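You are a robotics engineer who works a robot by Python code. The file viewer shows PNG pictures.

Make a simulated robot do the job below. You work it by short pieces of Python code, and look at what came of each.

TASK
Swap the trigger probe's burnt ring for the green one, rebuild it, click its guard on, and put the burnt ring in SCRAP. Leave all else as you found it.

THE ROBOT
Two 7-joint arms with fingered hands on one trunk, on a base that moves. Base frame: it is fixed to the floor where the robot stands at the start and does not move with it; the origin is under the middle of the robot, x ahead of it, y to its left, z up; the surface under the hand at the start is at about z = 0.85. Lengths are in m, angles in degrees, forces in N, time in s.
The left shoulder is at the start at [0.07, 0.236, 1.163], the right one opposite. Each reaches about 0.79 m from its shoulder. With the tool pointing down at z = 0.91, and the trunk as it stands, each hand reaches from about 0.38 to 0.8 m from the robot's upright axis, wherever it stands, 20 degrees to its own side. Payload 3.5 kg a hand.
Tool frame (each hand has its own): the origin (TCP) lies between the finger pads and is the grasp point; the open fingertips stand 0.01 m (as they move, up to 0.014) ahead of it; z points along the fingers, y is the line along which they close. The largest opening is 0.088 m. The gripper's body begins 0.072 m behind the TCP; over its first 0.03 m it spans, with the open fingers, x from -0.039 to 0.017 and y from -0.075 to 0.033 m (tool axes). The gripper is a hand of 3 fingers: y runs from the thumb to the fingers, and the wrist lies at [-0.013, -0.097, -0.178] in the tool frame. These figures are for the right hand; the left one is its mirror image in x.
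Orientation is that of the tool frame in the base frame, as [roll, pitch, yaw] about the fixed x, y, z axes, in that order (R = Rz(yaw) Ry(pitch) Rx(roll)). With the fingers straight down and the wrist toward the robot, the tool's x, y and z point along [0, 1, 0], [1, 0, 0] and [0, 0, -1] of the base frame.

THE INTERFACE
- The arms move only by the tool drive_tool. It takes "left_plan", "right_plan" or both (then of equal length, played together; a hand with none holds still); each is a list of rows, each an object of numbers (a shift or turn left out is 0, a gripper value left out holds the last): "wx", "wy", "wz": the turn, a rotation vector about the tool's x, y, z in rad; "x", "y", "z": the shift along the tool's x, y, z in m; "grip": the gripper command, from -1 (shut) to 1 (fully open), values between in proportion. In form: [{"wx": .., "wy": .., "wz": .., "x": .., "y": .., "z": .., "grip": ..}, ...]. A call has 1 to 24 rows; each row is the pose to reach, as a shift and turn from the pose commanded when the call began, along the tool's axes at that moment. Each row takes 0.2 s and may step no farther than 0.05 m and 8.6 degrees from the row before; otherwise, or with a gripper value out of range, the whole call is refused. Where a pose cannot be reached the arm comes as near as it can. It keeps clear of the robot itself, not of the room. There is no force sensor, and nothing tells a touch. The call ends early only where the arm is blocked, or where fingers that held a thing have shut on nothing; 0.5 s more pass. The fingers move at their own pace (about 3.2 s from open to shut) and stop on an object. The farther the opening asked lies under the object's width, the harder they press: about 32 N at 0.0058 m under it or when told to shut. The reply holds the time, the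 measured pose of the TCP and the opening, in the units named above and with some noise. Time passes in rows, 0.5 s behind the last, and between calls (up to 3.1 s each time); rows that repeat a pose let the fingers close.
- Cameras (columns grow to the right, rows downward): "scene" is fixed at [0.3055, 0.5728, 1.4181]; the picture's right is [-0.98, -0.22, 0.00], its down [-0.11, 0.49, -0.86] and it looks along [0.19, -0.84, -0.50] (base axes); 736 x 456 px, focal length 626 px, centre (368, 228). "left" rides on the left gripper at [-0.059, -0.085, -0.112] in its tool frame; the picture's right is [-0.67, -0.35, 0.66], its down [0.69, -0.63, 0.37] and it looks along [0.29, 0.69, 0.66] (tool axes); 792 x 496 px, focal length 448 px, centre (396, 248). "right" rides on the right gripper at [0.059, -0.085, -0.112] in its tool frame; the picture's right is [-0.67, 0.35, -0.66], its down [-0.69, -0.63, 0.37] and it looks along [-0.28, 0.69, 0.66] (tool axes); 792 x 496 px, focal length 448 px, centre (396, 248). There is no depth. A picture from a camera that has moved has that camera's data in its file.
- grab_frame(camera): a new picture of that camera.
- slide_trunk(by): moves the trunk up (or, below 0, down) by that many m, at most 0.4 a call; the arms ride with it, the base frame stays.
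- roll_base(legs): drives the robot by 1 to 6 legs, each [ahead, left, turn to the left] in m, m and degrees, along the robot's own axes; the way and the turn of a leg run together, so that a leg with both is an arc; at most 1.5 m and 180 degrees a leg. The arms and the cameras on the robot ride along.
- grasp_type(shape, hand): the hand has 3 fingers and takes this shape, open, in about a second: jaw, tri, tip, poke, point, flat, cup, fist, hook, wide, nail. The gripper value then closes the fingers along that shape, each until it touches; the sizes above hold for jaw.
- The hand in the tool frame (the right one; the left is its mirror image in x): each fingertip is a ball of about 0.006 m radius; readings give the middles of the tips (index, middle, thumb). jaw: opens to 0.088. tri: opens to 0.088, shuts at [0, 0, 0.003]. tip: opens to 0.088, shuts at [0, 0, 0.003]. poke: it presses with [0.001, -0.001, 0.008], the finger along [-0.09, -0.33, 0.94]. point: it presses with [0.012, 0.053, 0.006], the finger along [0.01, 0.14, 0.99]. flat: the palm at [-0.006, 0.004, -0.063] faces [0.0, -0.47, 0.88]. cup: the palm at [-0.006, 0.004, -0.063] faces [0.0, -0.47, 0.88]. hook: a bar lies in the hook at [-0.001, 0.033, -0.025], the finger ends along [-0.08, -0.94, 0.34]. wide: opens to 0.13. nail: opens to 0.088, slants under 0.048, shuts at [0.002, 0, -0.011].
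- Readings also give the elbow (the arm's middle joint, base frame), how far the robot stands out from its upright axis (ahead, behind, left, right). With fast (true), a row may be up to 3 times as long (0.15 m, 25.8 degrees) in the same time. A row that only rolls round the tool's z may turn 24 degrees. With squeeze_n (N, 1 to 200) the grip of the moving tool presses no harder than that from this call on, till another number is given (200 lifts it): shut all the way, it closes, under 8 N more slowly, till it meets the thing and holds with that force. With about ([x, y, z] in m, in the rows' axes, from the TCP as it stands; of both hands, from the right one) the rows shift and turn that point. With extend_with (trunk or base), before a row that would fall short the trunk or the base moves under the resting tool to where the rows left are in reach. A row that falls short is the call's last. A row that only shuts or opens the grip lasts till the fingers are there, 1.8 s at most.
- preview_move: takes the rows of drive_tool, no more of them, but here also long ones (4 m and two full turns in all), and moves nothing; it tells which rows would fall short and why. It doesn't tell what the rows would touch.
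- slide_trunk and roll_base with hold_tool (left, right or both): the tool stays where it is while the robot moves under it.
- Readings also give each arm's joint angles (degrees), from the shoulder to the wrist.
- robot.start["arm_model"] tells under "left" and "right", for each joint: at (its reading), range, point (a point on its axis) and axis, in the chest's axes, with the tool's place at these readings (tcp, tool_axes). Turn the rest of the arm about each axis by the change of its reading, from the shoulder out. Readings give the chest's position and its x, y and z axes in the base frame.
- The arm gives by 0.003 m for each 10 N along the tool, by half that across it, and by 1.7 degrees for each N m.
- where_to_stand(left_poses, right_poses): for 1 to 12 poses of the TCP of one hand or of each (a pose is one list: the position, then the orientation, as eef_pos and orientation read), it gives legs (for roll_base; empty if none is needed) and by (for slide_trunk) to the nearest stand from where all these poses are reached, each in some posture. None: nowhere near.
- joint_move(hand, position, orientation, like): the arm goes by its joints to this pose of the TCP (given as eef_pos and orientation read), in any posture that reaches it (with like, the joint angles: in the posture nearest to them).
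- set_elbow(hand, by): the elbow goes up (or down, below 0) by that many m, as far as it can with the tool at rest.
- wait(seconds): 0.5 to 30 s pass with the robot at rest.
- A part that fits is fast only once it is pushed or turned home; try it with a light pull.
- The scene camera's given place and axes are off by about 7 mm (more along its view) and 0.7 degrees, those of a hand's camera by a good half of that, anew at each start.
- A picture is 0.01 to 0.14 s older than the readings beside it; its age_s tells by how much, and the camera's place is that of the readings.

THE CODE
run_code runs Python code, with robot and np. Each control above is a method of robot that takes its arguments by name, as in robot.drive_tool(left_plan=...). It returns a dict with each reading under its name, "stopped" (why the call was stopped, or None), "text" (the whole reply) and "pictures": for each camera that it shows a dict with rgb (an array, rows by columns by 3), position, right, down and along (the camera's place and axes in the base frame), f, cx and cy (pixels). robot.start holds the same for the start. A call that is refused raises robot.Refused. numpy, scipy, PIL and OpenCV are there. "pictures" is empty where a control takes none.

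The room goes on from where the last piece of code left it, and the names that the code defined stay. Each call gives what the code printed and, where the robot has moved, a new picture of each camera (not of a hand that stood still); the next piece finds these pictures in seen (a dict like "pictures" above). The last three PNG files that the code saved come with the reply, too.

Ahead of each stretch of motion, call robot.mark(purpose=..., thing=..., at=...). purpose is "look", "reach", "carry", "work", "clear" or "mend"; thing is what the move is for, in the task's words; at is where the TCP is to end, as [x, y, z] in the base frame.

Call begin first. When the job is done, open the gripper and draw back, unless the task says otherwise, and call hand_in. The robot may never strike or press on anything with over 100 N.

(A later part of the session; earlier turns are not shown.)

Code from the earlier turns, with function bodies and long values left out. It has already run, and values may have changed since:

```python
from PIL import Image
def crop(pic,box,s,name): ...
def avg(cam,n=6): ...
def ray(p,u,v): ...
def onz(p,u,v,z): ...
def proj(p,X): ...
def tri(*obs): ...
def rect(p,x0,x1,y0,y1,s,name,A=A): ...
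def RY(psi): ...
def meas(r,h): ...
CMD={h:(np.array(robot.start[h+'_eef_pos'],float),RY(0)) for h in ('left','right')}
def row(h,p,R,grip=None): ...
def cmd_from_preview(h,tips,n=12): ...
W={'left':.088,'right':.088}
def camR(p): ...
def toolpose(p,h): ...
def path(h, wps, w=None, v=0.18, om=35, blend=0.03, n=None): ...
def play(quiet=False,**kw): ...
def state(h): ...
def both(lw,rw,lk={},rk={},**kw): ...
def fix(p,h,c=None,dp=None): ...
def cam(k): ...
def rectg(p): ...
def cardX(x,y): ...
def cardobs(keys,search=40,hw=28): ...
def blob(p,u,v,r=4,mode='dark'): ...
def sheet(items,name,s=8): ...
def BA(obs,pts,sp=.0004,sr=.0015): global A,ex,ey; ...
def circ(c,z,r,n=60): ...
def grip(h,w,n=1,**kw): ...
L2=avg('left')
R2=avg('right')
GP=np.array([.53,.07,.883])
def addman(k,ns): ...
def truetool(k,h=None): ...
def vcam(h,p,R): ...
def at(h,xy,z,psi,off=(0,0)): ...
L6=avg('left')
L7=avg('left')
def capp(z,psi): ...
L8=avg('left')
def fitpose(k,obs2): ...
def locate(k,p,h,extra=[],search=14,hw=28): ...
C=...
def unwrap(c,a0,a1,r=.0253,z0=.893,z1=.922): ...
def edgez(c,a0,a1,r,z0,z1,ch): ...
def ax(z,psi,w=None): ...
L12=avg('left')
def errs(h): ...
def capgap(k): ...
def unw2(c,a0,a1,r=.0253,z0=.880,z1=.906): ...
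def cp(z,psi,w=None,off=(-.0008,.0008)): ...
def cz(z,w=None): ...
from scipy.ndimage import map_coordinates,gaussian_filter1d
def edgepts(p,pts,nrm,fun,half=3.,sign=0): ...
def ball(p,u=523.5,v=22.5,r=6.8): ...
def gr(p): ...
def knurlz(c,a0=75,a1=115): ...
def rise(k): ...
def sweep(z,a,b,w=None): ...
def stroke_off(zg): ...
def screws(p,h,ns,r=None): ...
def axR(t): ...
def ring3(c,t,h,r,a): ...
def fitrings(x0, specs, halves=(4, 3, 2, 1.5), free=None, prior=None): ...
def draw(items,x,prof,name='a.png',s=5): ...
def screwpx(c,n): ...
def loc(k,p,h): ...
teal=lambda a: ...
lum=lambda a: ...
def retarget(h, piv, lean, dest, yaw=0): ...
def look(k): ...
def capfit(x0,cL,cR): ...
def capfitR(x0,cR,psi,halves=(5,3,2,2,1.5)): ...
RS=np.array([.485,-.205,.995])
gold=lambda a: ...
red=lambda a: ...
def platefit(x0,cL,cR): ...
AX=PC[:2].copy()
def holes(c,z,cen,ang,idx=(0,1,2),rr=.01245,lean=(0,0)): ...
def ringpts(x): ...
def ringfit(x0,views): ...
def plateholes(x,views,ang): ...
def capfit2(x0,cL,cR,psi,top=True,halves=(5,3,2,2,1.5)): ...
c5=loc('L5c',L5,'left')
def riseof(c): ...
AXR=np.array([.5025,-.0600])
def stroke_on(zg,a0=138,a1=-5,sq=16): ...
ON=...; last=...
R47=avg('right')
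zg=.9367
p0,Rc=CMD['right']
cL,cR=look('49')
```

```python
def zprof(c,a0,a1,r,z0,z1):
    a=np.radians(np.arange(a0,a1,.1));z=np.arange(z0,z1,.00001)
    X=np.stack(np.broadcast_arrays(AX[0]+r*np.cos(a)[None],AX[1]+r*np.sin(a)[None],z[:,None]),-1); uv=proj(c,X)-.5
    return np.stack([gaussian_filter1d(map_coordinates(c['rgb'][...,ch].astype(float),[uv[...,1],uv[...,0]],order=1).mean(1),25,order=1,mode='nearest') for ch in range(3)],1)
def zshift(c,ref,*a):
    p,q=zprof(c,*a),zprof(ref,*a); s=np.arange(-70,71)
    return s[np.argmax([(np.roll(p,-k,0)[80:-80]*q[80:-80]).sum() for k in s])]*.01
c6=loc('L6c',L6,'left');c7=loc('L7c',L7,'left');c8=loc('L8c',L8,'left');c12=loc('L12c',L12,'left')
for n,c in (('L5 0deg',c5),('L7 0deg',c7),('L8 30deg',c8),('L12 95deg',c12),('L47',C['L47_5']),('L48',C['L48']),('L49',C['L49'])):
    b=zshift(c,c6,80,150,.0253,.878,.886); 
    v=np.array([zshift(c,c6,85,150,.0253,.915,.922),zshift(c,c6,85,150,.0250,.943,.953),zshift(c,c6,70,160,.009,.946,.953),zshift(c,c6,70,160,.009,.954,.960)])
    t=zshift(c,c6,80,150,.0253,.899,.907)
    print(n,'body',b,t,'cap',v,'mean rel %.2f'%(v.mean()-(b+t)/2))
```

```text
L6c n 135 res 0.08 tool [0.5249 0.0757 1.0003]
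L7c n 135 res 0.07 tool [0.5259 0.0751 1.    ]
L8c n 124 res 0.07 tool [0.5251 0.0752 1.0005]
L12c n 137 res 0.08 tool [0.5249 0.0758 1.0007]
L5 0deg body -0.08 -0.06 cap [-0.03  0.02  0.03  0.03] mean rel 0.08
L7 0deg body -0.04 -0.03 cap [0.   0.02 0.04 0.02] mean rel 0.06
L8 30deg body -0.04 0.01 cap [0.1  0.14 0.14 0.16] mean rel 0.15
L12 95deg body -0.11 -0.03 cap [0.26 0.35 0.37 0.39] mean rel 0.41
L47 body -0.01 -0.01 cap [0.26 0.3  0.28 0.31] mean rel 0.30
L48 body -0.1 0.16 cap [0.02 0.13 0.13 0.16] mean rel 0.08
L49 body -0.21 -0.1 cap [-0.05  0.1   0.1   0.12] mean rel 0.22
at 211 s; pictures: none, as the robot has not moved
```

```python
r=play(right=[ax(zg-.001,a,0.) for a in (19.5,17)])
cL,cR=look('50'); print('rise %.2f'%riseof(cL))
Image.fromarray(np.vstack([unwrap(c,45,185) for c in (C['L48'],C['L49'],cL)])).save('b.png')
```

```text
right t 211.3 cmd [ 0.5025 -0.06    0.9357] cam-err mm [0.1 0.2 0.6] read-err [ 0.8 -1.2 -0.5] rot [ 0.05 -0.28  1.08] w 0.0363 
   tips [[0.0055, 0.0274, 0.0028], [-0.01, 0.0263, 0.0026], [-0.0028, -0.0293, 0.0016]] J [75.9, 48.3, -66.6, 114.2, 72.7, -88.7, 92.7]
L50 n 132 res 0.09 tool [0.5257 0.0756 0.9998]
R50 n 67 res 0.19 tool [ 0.5026 -0.0606  0.9364]
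rise 0.01
at 211 s; pictures: scene, right, b.png
```

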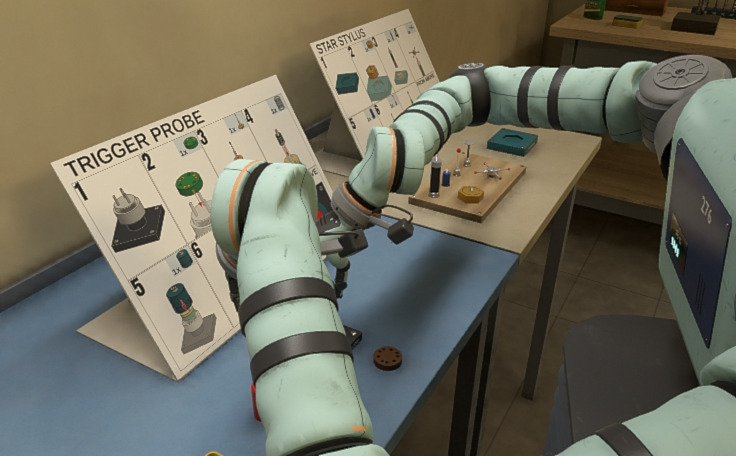

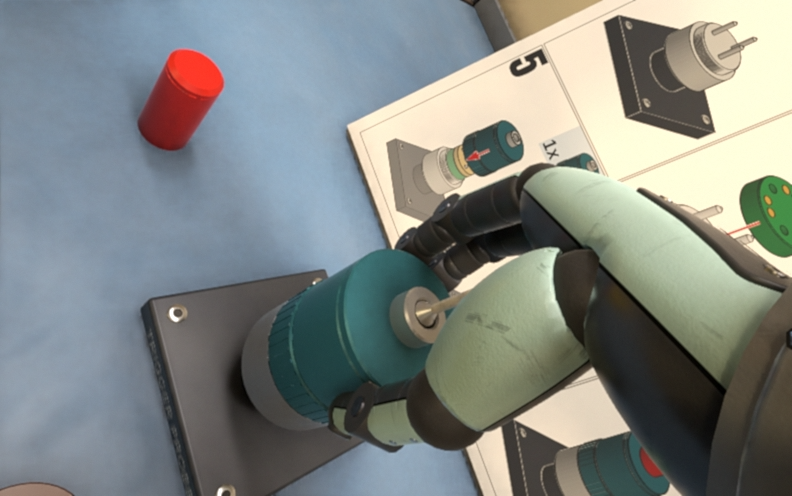

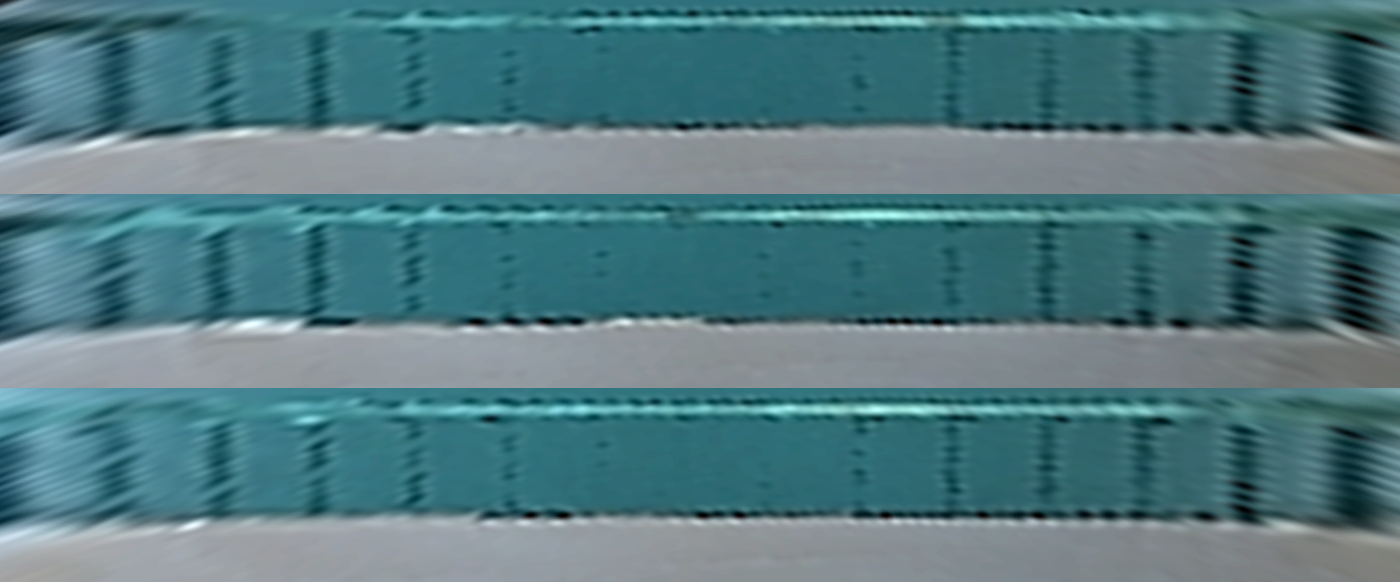

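```python
redm=lambda a:(a[...,0]-a[...,1])/(a.sum(2)+30)
def guardfit(x0,views,halves=(6,4,3,2,1.5),prior=None):
    # x: foot centre + lean; views: (cam, foot arc rel. to view direction, top far arc)
    sp=[]
    for c,fa,ta in views:
        d=c['position'][:2]-np.array(x0[:2]); a=np.degrees(np.arctan2(d[1],d[0]))
        if fa is not None: sp.append((c,0,.0118,a+np.arange(*fa,4),redm,-1))
        if ta is not None: sp.append((c,.0475,.0116,a+180+np.arange(*ta,4),redm,-1))
    return fitrings(x0,sp,halves=halves,prior=prior)
V=[(C['L50'],(-70,70),(-70,70)),(C['R50'],(-70,70),(-70,70)),(C['R48'],(-70,70),(-70,70))]
xg=guardfit([.5305,.071,.850,0,0],V)
GP2=at('left',xg[:2]+xg[3:5]*.025,.8835,-45,(.0016,.0003))-[0,.0004,0]; print(GP2)
GPROF=[(0,.0118),(.0475,.0116)]
draw([(C['L50'],(505,340,610,425)),(C['R50'],(125,40,235,160))],xg,GPROF,'b.png',s=5)
robot.mark(purpose='clear',thing='probe cap',at=RS.tolist())
p0,Rc=CMD['right'];W['right']=.066
RS=np.array([.485,-.205,1.015])
r=play(right=[(p0,Rc,.066)]+path('right',[([*p0[:2],1.03],22),(RS,45)],v=.15,blend=.018))
if np.linalg.norm(GP2-GP)<.005:
    robot.mark(purpose='reach',thing='guard',at=GP2.tolist())
    r=play(left=path('left',[([*GP2[:2],.935],-45),(GP2,None)],v=.13,w=.042,blend=.02)+[(GP2,RY(-45),0.)],squeeze_n=22)
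cL,cR=look('51')
sheet([(L2,(340,260,520,420),[]),(cL,(340,260,520,420),[]),(cR,(160,0,350,200),[])],'a.png',3.4)
```

```text
fit [0.5327 0.0719 0.848 ] lean deg [-2.6 -2. ] res 0.32
[0.5302 0.0697 0.8835]
right t 215.6 cmd [ 0.485 -0.205  1.015] cam-err mm [-0.1  1.   0.4] read-err [ 0.5  0.2 -1.1] rot [ 0.11 -0.03  0.17] w 0.0669 
   tips [[0.0049, 0.0392, 0.0034], [-0.0097, 0.0394, 0.0041], [-0.0005, -0.0399, 0.0032]] J [64.9, 77.6, -46.5, 116.6, 106.2, -69.8, 28.9]
left t 219.2 cmd [0.5302 0.0697 0.8835] cam-err mm [-0.7  0.9  0.1] read-err [-0.7 -0.6 -1.3] rot [ 0.32 -0.16 -0.29] w 0.0171 
   tips [[-0.0051, 0.0128, 0.0029], [0.0092, 0.0123, 0.0027], [-0.0005, -0.0167, 0.0028]] J [50.6, 34.4, -36.7, 100.1, 74.6, -86.1, 33.7]
L51 n 44 res 0.21 tool [0.5298 0.0702 0.884 ]
R51 n 158 res 0.07 tool [ 0.4851 -0.204   1.015 ]
at 219 s; pictures: scene, right, left, b.png, a.png
```

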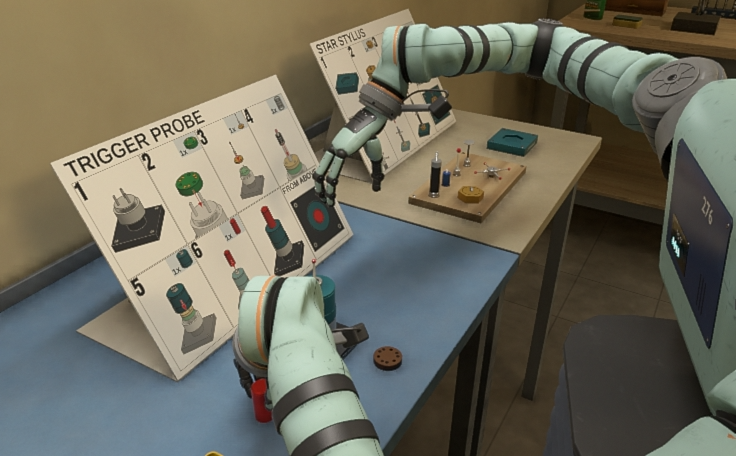

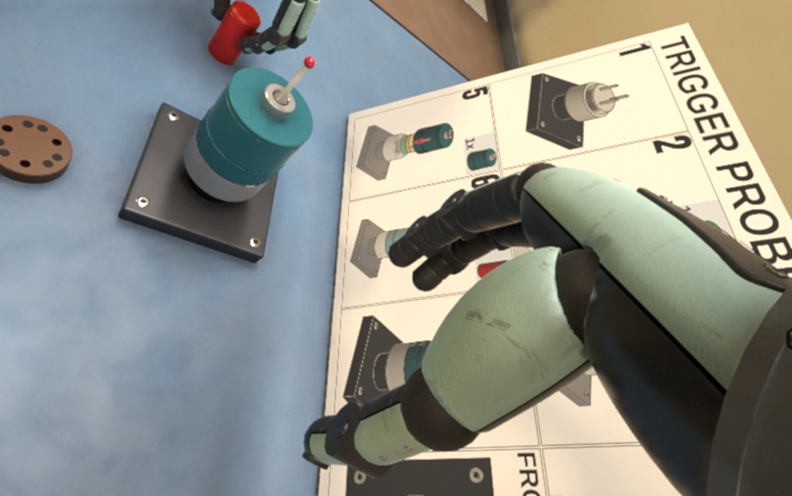

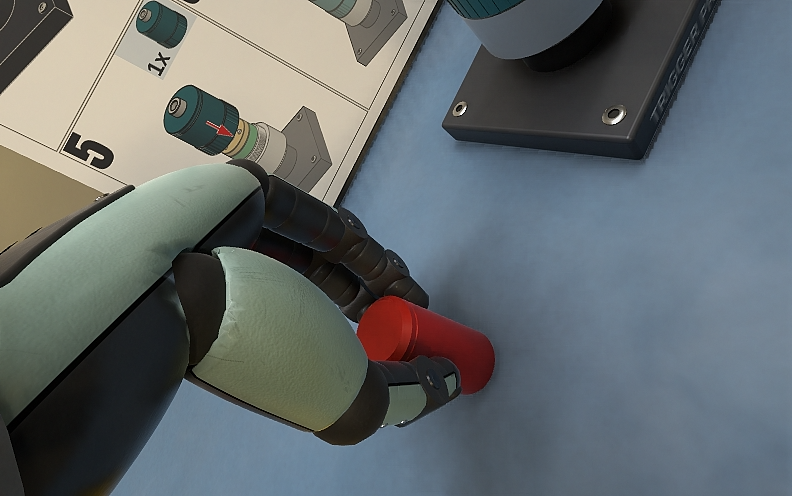

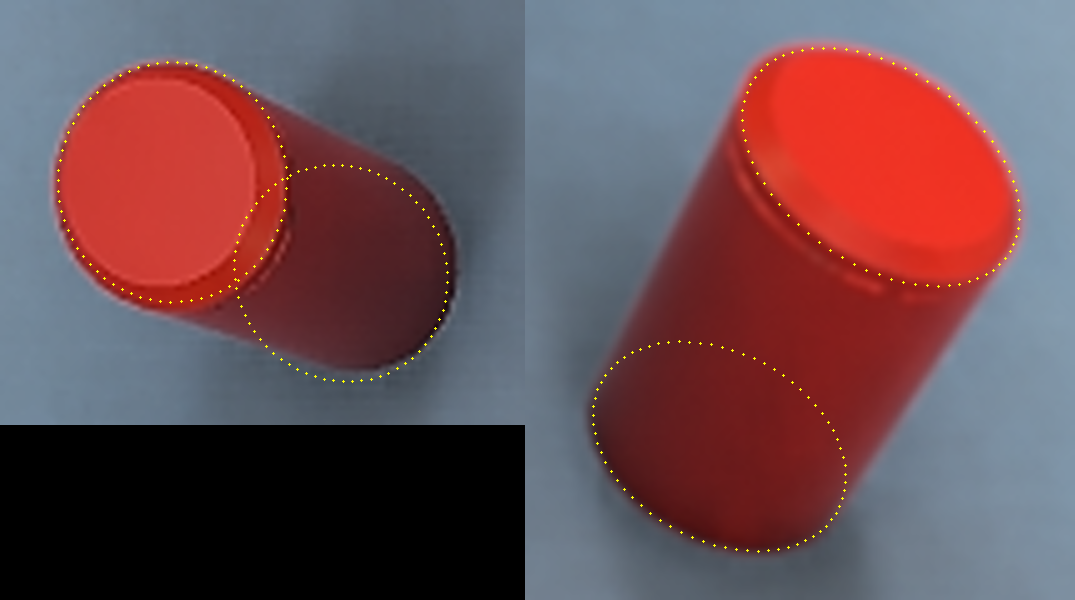

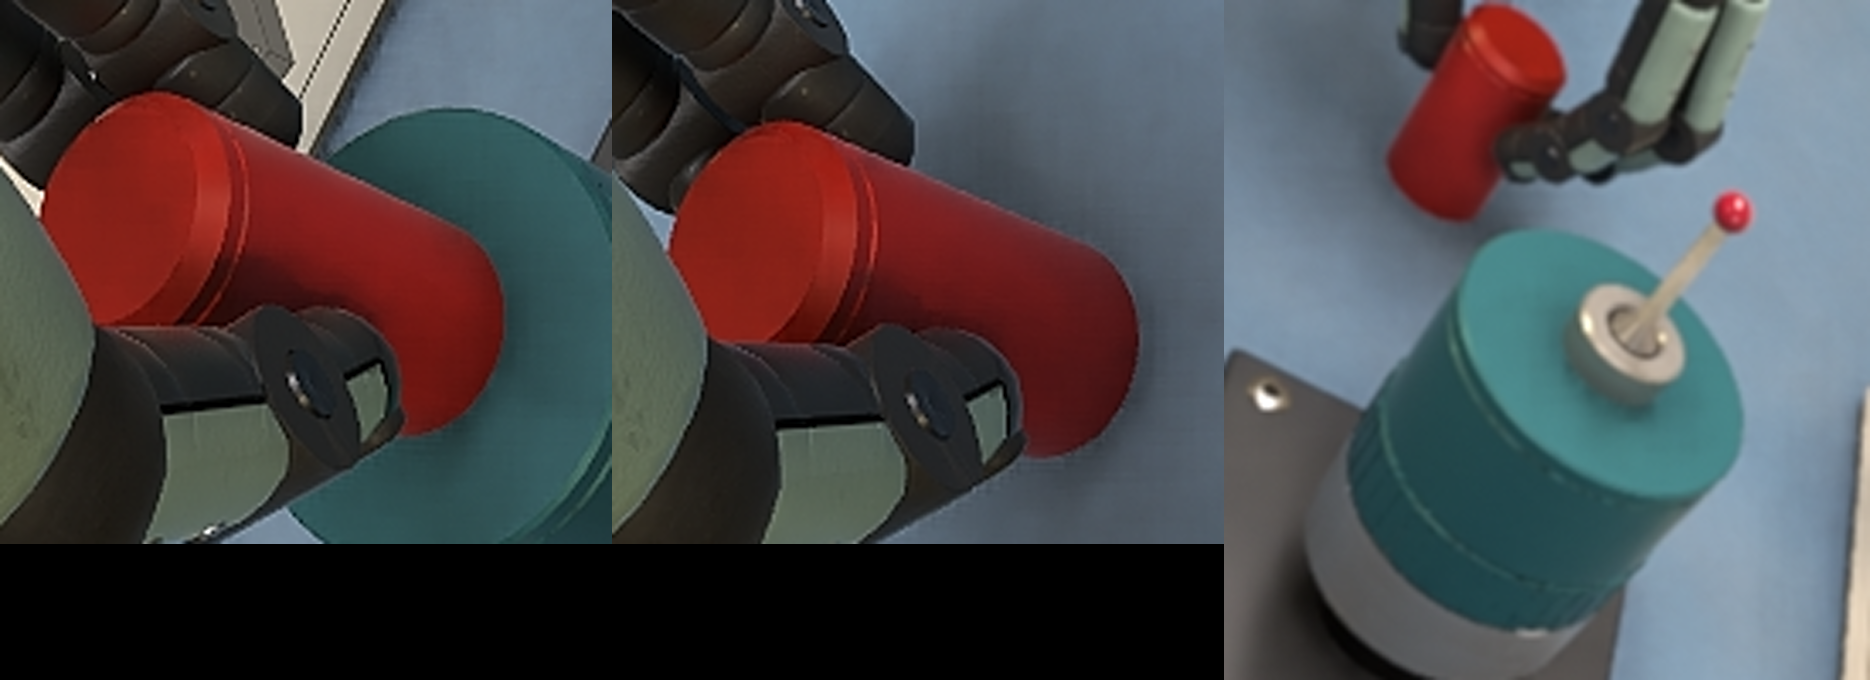

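```python
GO=at('left',AX,.9955,-45,(.0018,-.001))+[-.0003,.0005,0]
robot.mark(purpose='carry',thing='guard',at=[*GO[:2],.983])
r=play(left=path('left',[([.528,.062,.96],None),([.517,.012,1.052],None),([*GO[:2],1.052],None),(GO,None)],v=.13,blend=.018))
cL,cR=look('52')
c2L=loc('L2b',L2,'left');c2R=loc('R2b',R2,'right')
redl=lambda a:a[...,0]-a[...,1]
def guardfit2(x0,cL,cR,halves=(5,3,2,1.5)):
    return fitrings(x0,[(cL,0,.0118,np.r_[140:245:4],redl,-1),(cL,.0470,.0118,np.r_[-90:-30:4],redl,-1),(cR,0,.0118,np.r_[165:310:4],redl,-1),(cR,.0470,.0118,np.r_[-35:0:3,115:150:3],redl,-1)],halves=halves)
xg0=guardfit2(np.r_[AX,.9497,0,0],c2L,c2R)
xg=guardfit2(np.r_[AX,.962,0,0],cL,cR)
draw([(c2L,(340,260,540,440)),(c2R,(150,10,310,190))],xg0,GPROF,'b.png',s=5)
draw([(cL,(340,260,540,440)),(cR,(215,0,375,180))],xg,GPROF,'a.png',s=5)
```

```text
left t 222.6 cmd [ 0.5011 -0.061   0.9955] cam-err mm [ 0.8 -1.3  0. ] read-err [-0.5 -0.1 -0.4] rot [-0.1  -0.07 -0.26] w 0.0172 
   tips [[-0.0051, 0.0128, 0.0029], [0.0092, 0.0123, 0.0027], [-0.0005, -0.0167, 0.0028]] J [73.5, 23.8, -45.2, 98.3, 82.0, -99.5, 59.9]
L52 n 158 res 0.07 tool [ 0.5016 -0.0614  0.9952]
R52 n 162 res 0.08 tool [ 0.4852 -0.2046  1.015 ]
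L2b n 149 res 0.08 tool [ 0.5008 -0.0598  0.9819]
R2b n 258 res 0.08 tool [ 0.49   -0.2242  1.0501]
fit [ 0.5026 -0.0589  0.9496] lean deg [-1.  -0.7] res 0.38
fit [ 0.5009 -0.0596  0.9611] lean deg [1.1 1.3] res 0.45
at 223 s; pictures: scene, left, b.png, a.png
```

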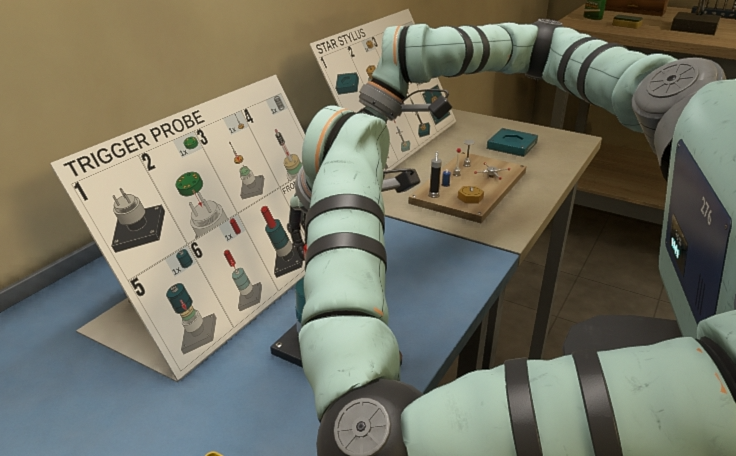

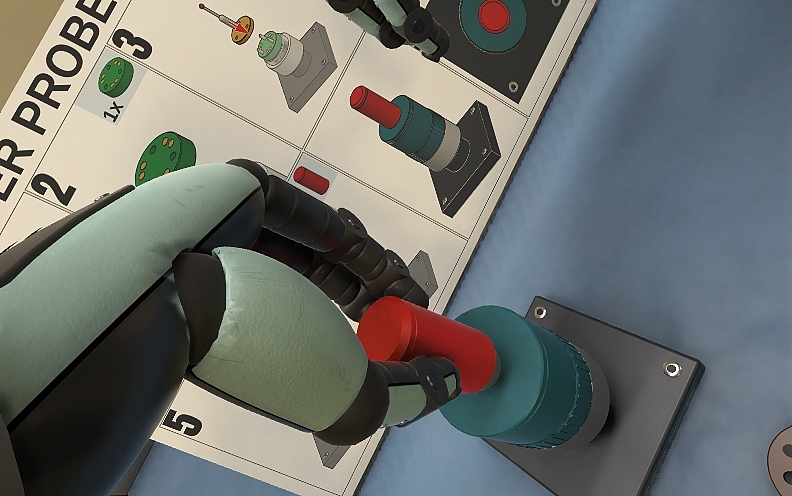

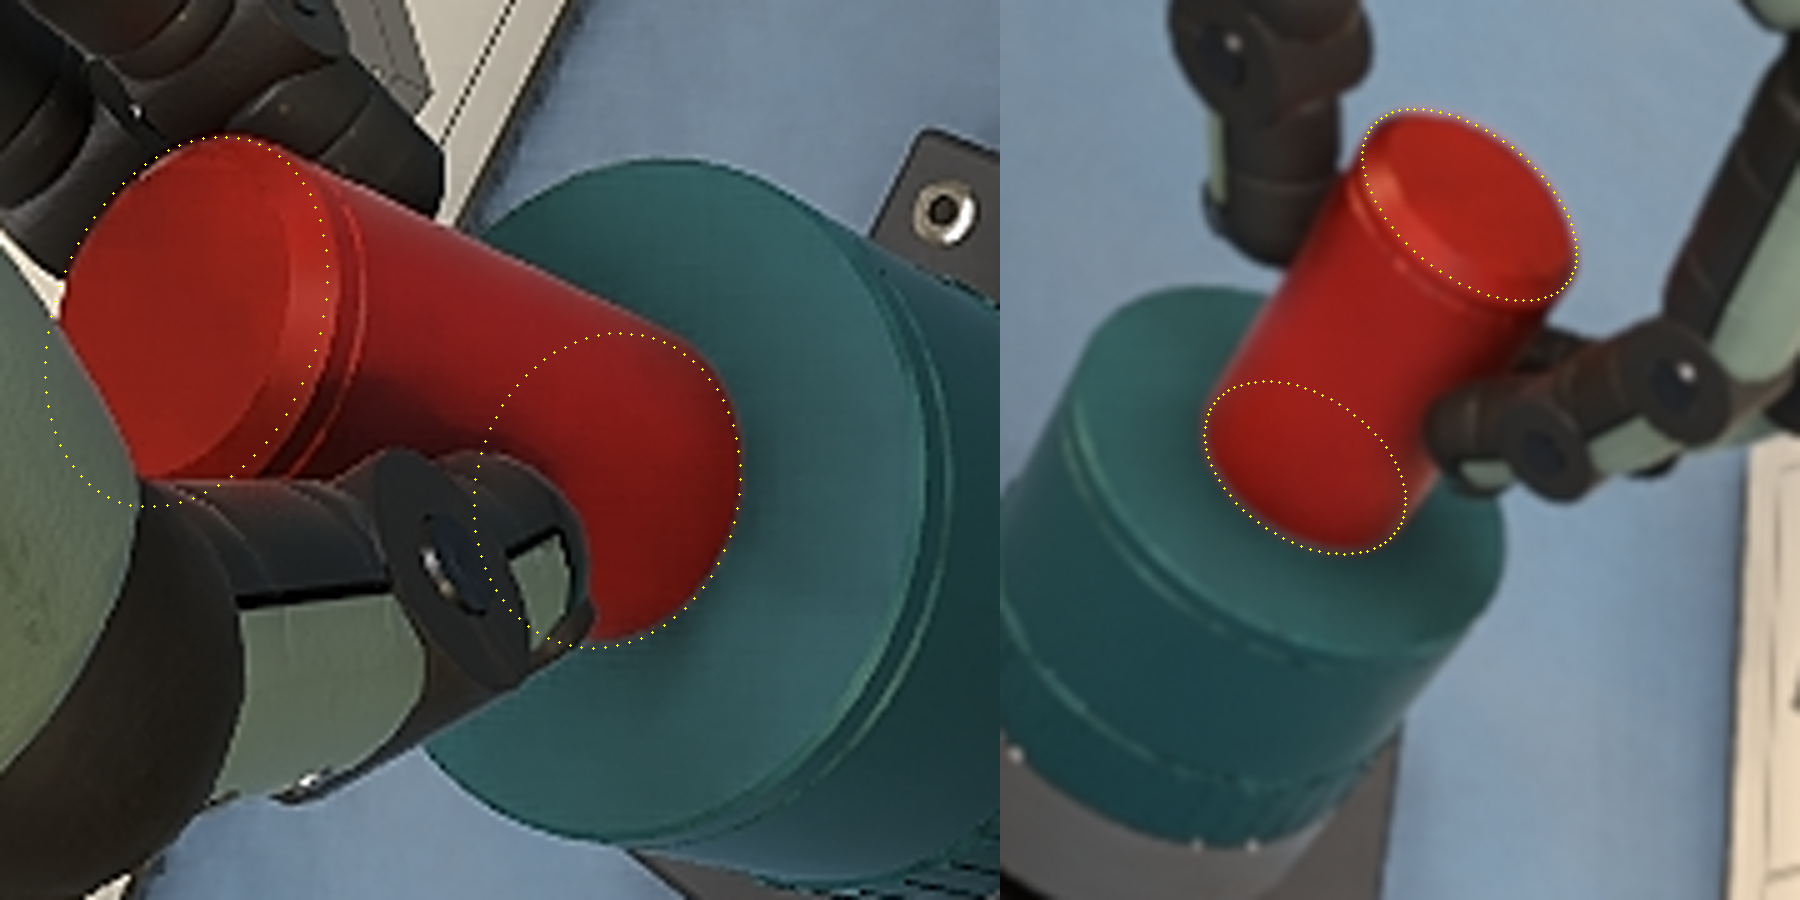

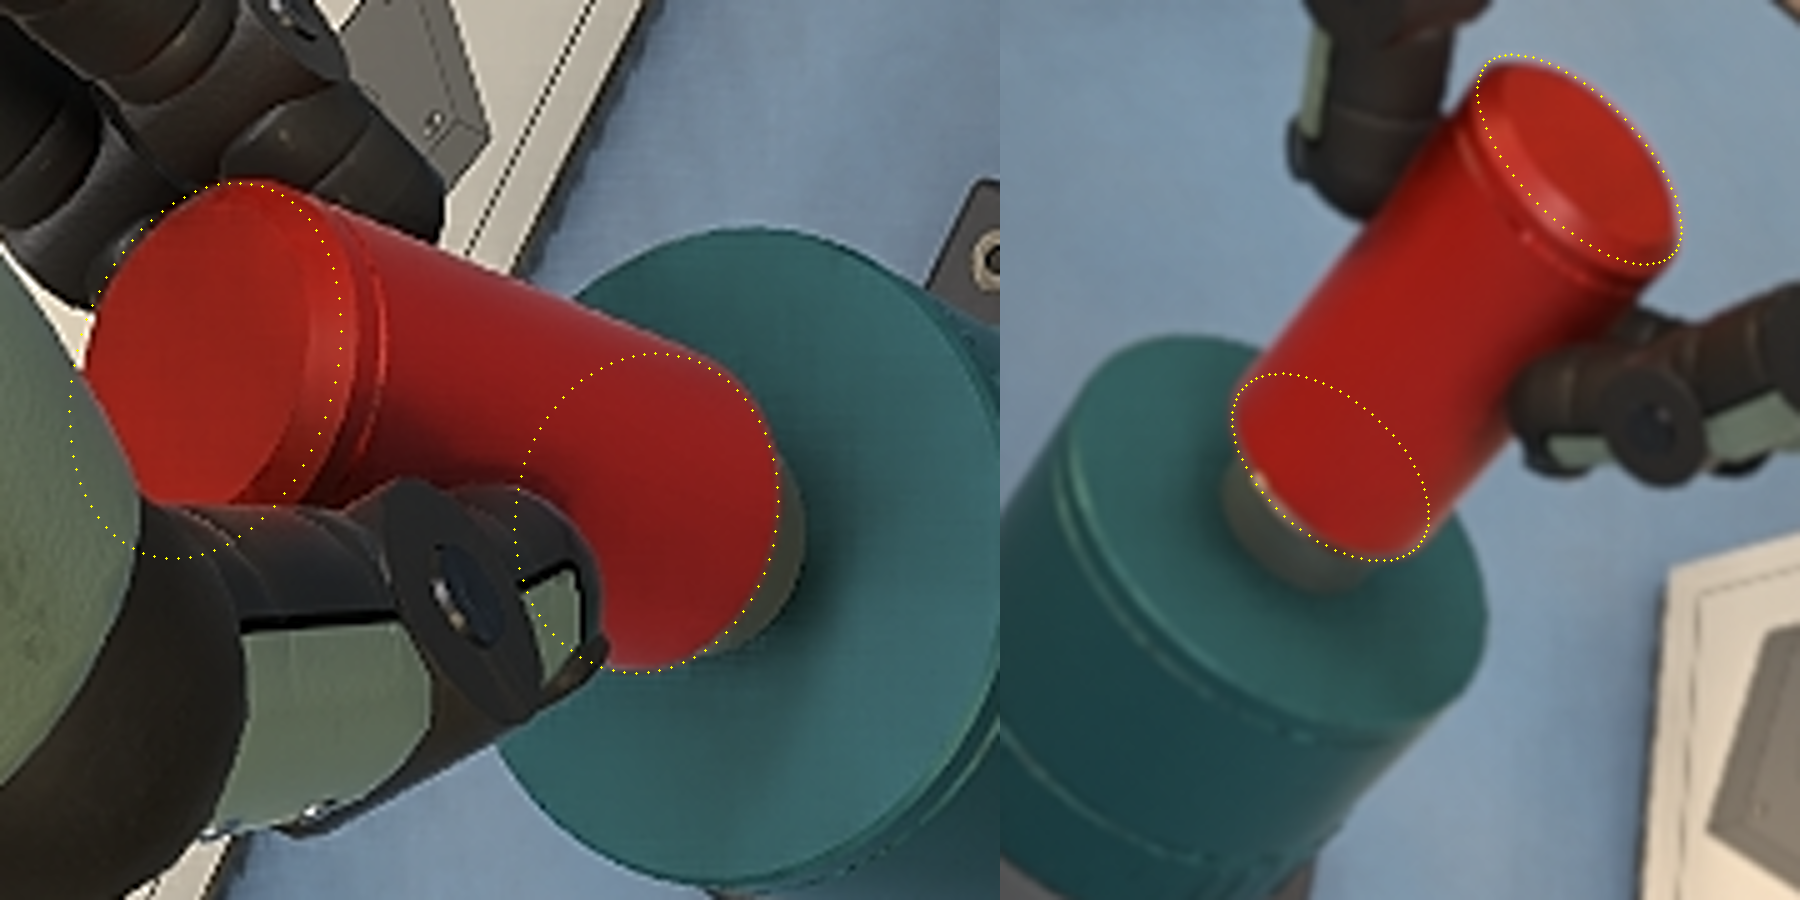

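```python
def guardfit2(x0,cL,cR,halves=(4,3,2,1.5)):
    return fitrings(x0,[(cL,0,.0115,np.r_[140:245:4],redl,-1),(cL,.0458,.0116,np.r_[-105:-55:3],redl,-1),(cR,0,.0116,np.r_[165:310:4],redl,-1),(cR,.0458,.0117,np.r_[-45:-15:3,130:160:3],redl,-1)],halves=halves)
xg0=guardfit2(np.r_[AX,.9497,0,0],c2L,c2R); xg=guardfit2(xg,cL,cR)
tg=(xg0[:2]+AX)/2
p1,R1_=retarget('left',xg[:3],(xg[3:5]-xg0[3:5]*.6)*.85,[*tg,.9585])
r=play(left=path('left',[(p1,R1_)],n=3))
cL,cR=look('53'); xg=guardfit2(np.r_[tg,.9585,0,0],cL,cR)
GPROF=[(0,.0115),(.0458,.0116)]
draw([(cL,(340,260,540,440)),(cR,(215,0,375,180))],xg,GPROF,'a.png',s=5)
```

```text
fit [ 0.5016 -0.0595  0.9507] lean deg [ 0.3 -0.3] res 0.16
fit [ 0.5   -0.06   0.962] lean deg [2.2 1.3] res 0.15
left t 223.5 cmd [ 0.5018 -0.0612  0.992 ] cam-err mm [-0.5 -0.1 -1.9] read-err [ 0.6  0.2 -0.9] rot [-0.14  0.21 -0.21] w 0.0172 
   tips [[-0.0051, 0.0128, 0.0029], [0.0092, 0.0123, 0.0027], [-0.0005, -0.0167, 0.0028]] J [73.4, 23.6, -46.1, 98.9, 80.2, -99.7, 60.1]
L53 n 162 res 0.08 tool [ 0.5019 -0.0616  0.9914]
R53 n 159 res 0.09 tool [ 0.4852 -0.2045  1.015 ]
fit [ 0.5012 -0.0596  0.9581] lean deg [0.9 0.2] res 0.20
at 223 s; pictures: scene, left, a.png
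```

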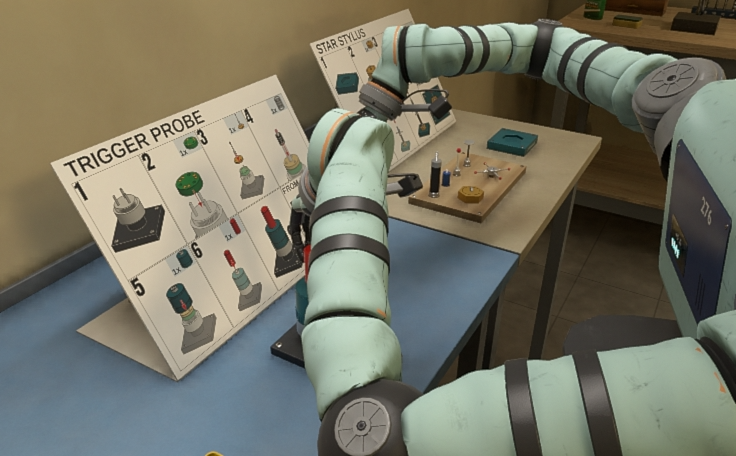

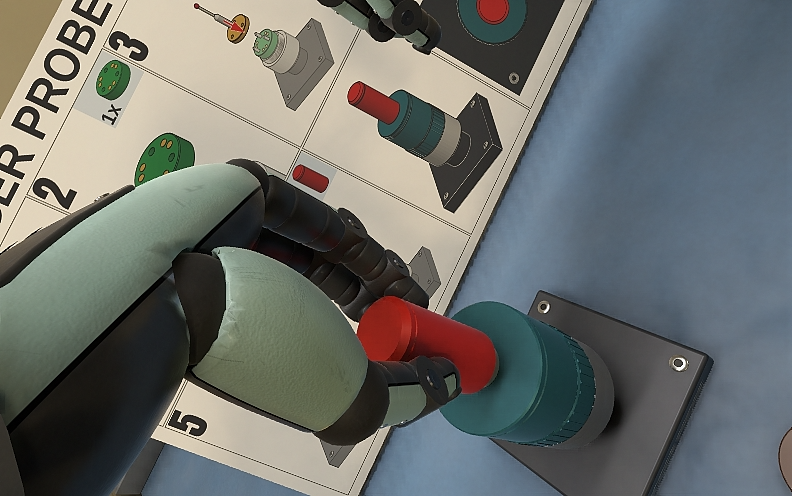

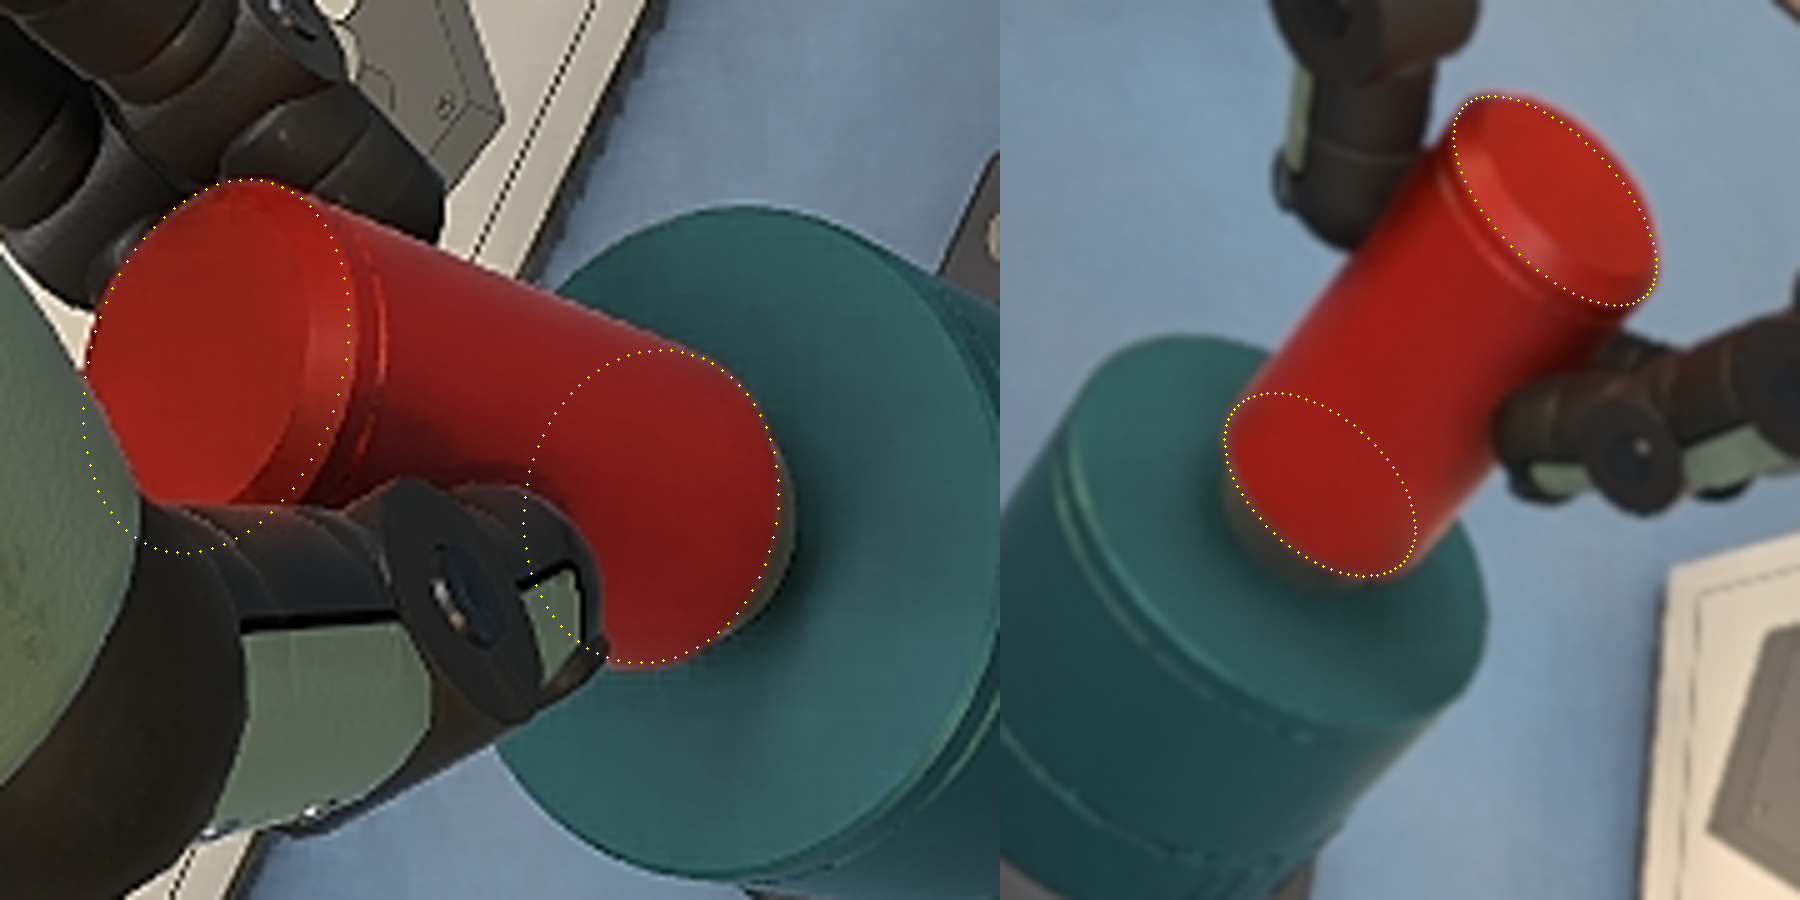

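```python
p1,R1_=retarget('left',xg[:3],(xg[3:5]-xg0[3:5])*.6,[*xg0[:2],xg[2]])
robot.mark(purpose='work',thing='guard',at=(p1-[0,0,.0074]).tolist())
r=play(left=[(p1-[0,0,z],R1_,None) for z in (.001,.003,.005,.007,.009,.011,.0125)])
cL,cR=look('54'); xg=guardfit2(np.r_[tg,.9512,0,0],cL,cR)
draw([(cL,(340,260,540,440)),(cR,(215,0,375,180))],xg,GPROF,'a.png',s=5)
```

```text
left t 225.0 cmd [ 0.502  -0.0612  0.9795] cam-err mm [-0.4 -0.7  3.8] read-err [-0.5 -0.4  4.4] rot [ 0.29 -0.3  -0.26] w 0.0169 
   tips [[-0.0055, 0.0134, 0.0019], [0.0097, 0.0131, 0.0033], [0.0005, -0.0152, 0.0018]] J [72.8, 23.2, -47.0, 98.7, 78.4, -99.1, 59.5]
L54 n 150 res 0.08 tool [ 0.5019 -0.0623  0.9833]
R54 n 156 res 0.08 tool [ 0.4844 -0.2043  1.0151]
fit [ 0.502  -0.0595  0.9516] lean deg [ 0.9 -0.7] res 0.10
at 225 s; pictures: scene, left, a.png
```

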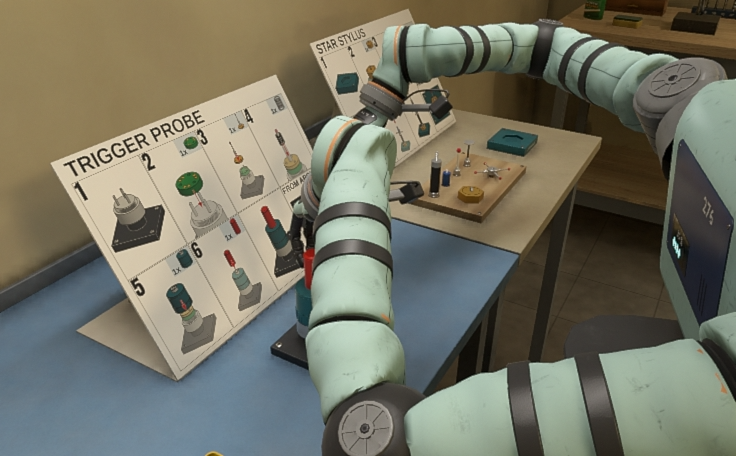

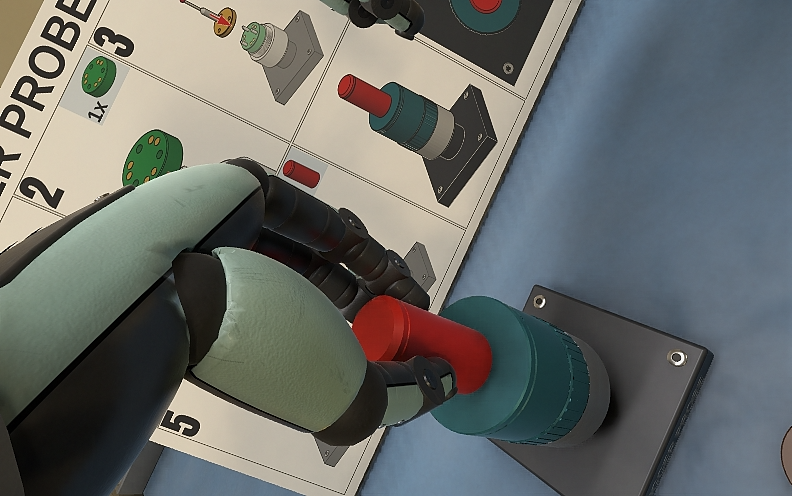

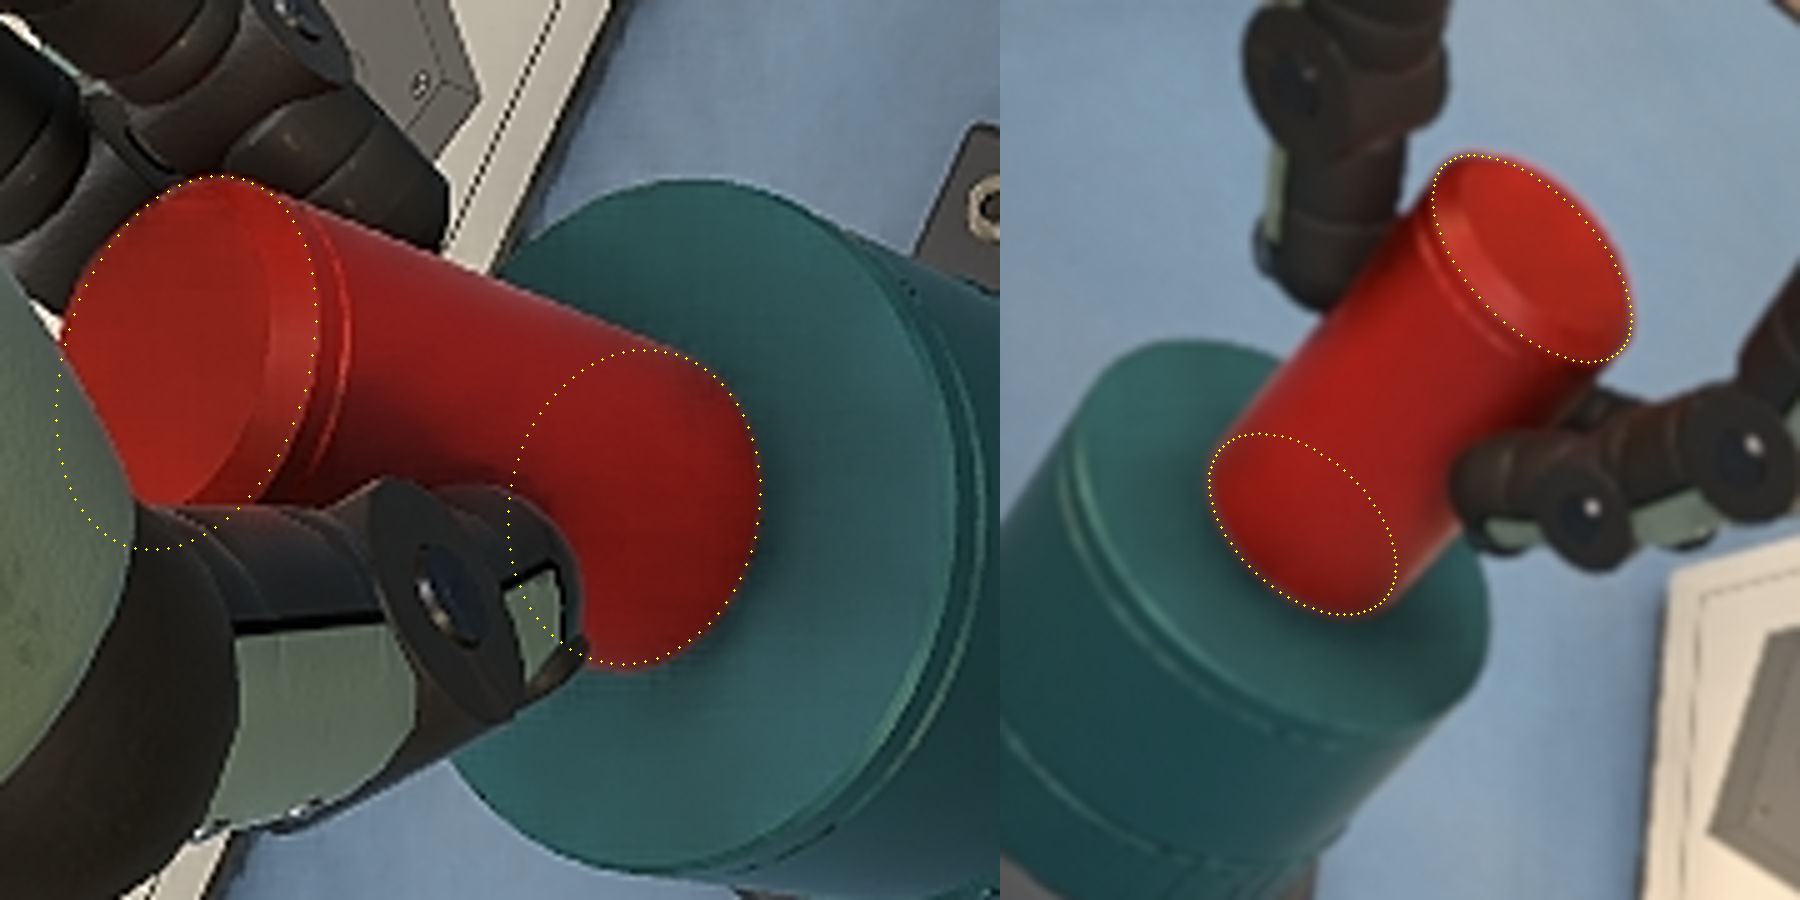

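```python
p2,R1_=CMD['left']; p2=p2+[-.0004,.0003,0]
r=play(left=[(p2-[0,0,z],R1_,0.) for z in (.0005,.0015,.003,.0045)],squeeze_n=30)
cL,cR=look('55'); xg=guardfit2(np.r_[tg,.9510,0,0],cL,cR)
draw([(cL,(340,260,540,440)),(cR,(215,0,375,180))],xg,GPROF,'a.png',s=5)
```

```text
left t 226.3 cmd [ 0.5016 -0.0609  0.975 ] cam-err mm [-2.4 -1.4  5.9] read-err [-3.7 -1.8  5.5] rot [ 0.27 -0.25 -0.58] w 0.0142 
   tips [[-0.0066, 0.0102, 0.002], [0.0138, 0.0129, 0.0034], [0.0004, -0.0129, 0.0006]] J [72.3, 23.2, -47.2, 99.0, 77.9, -98.6, 59.3]
L55 n 147 res 0.07 tool [ 0.4982 -0.0632  0.9808]
R55 n 157 res 0.08 tool [ 0.4834 -0.2049  1.0155]
fit [ 0.5016 -0.0597  0.9507] lean deg [0.5 0.1] res 0.11
at 226 s; pictures: scene, left, a.png
```

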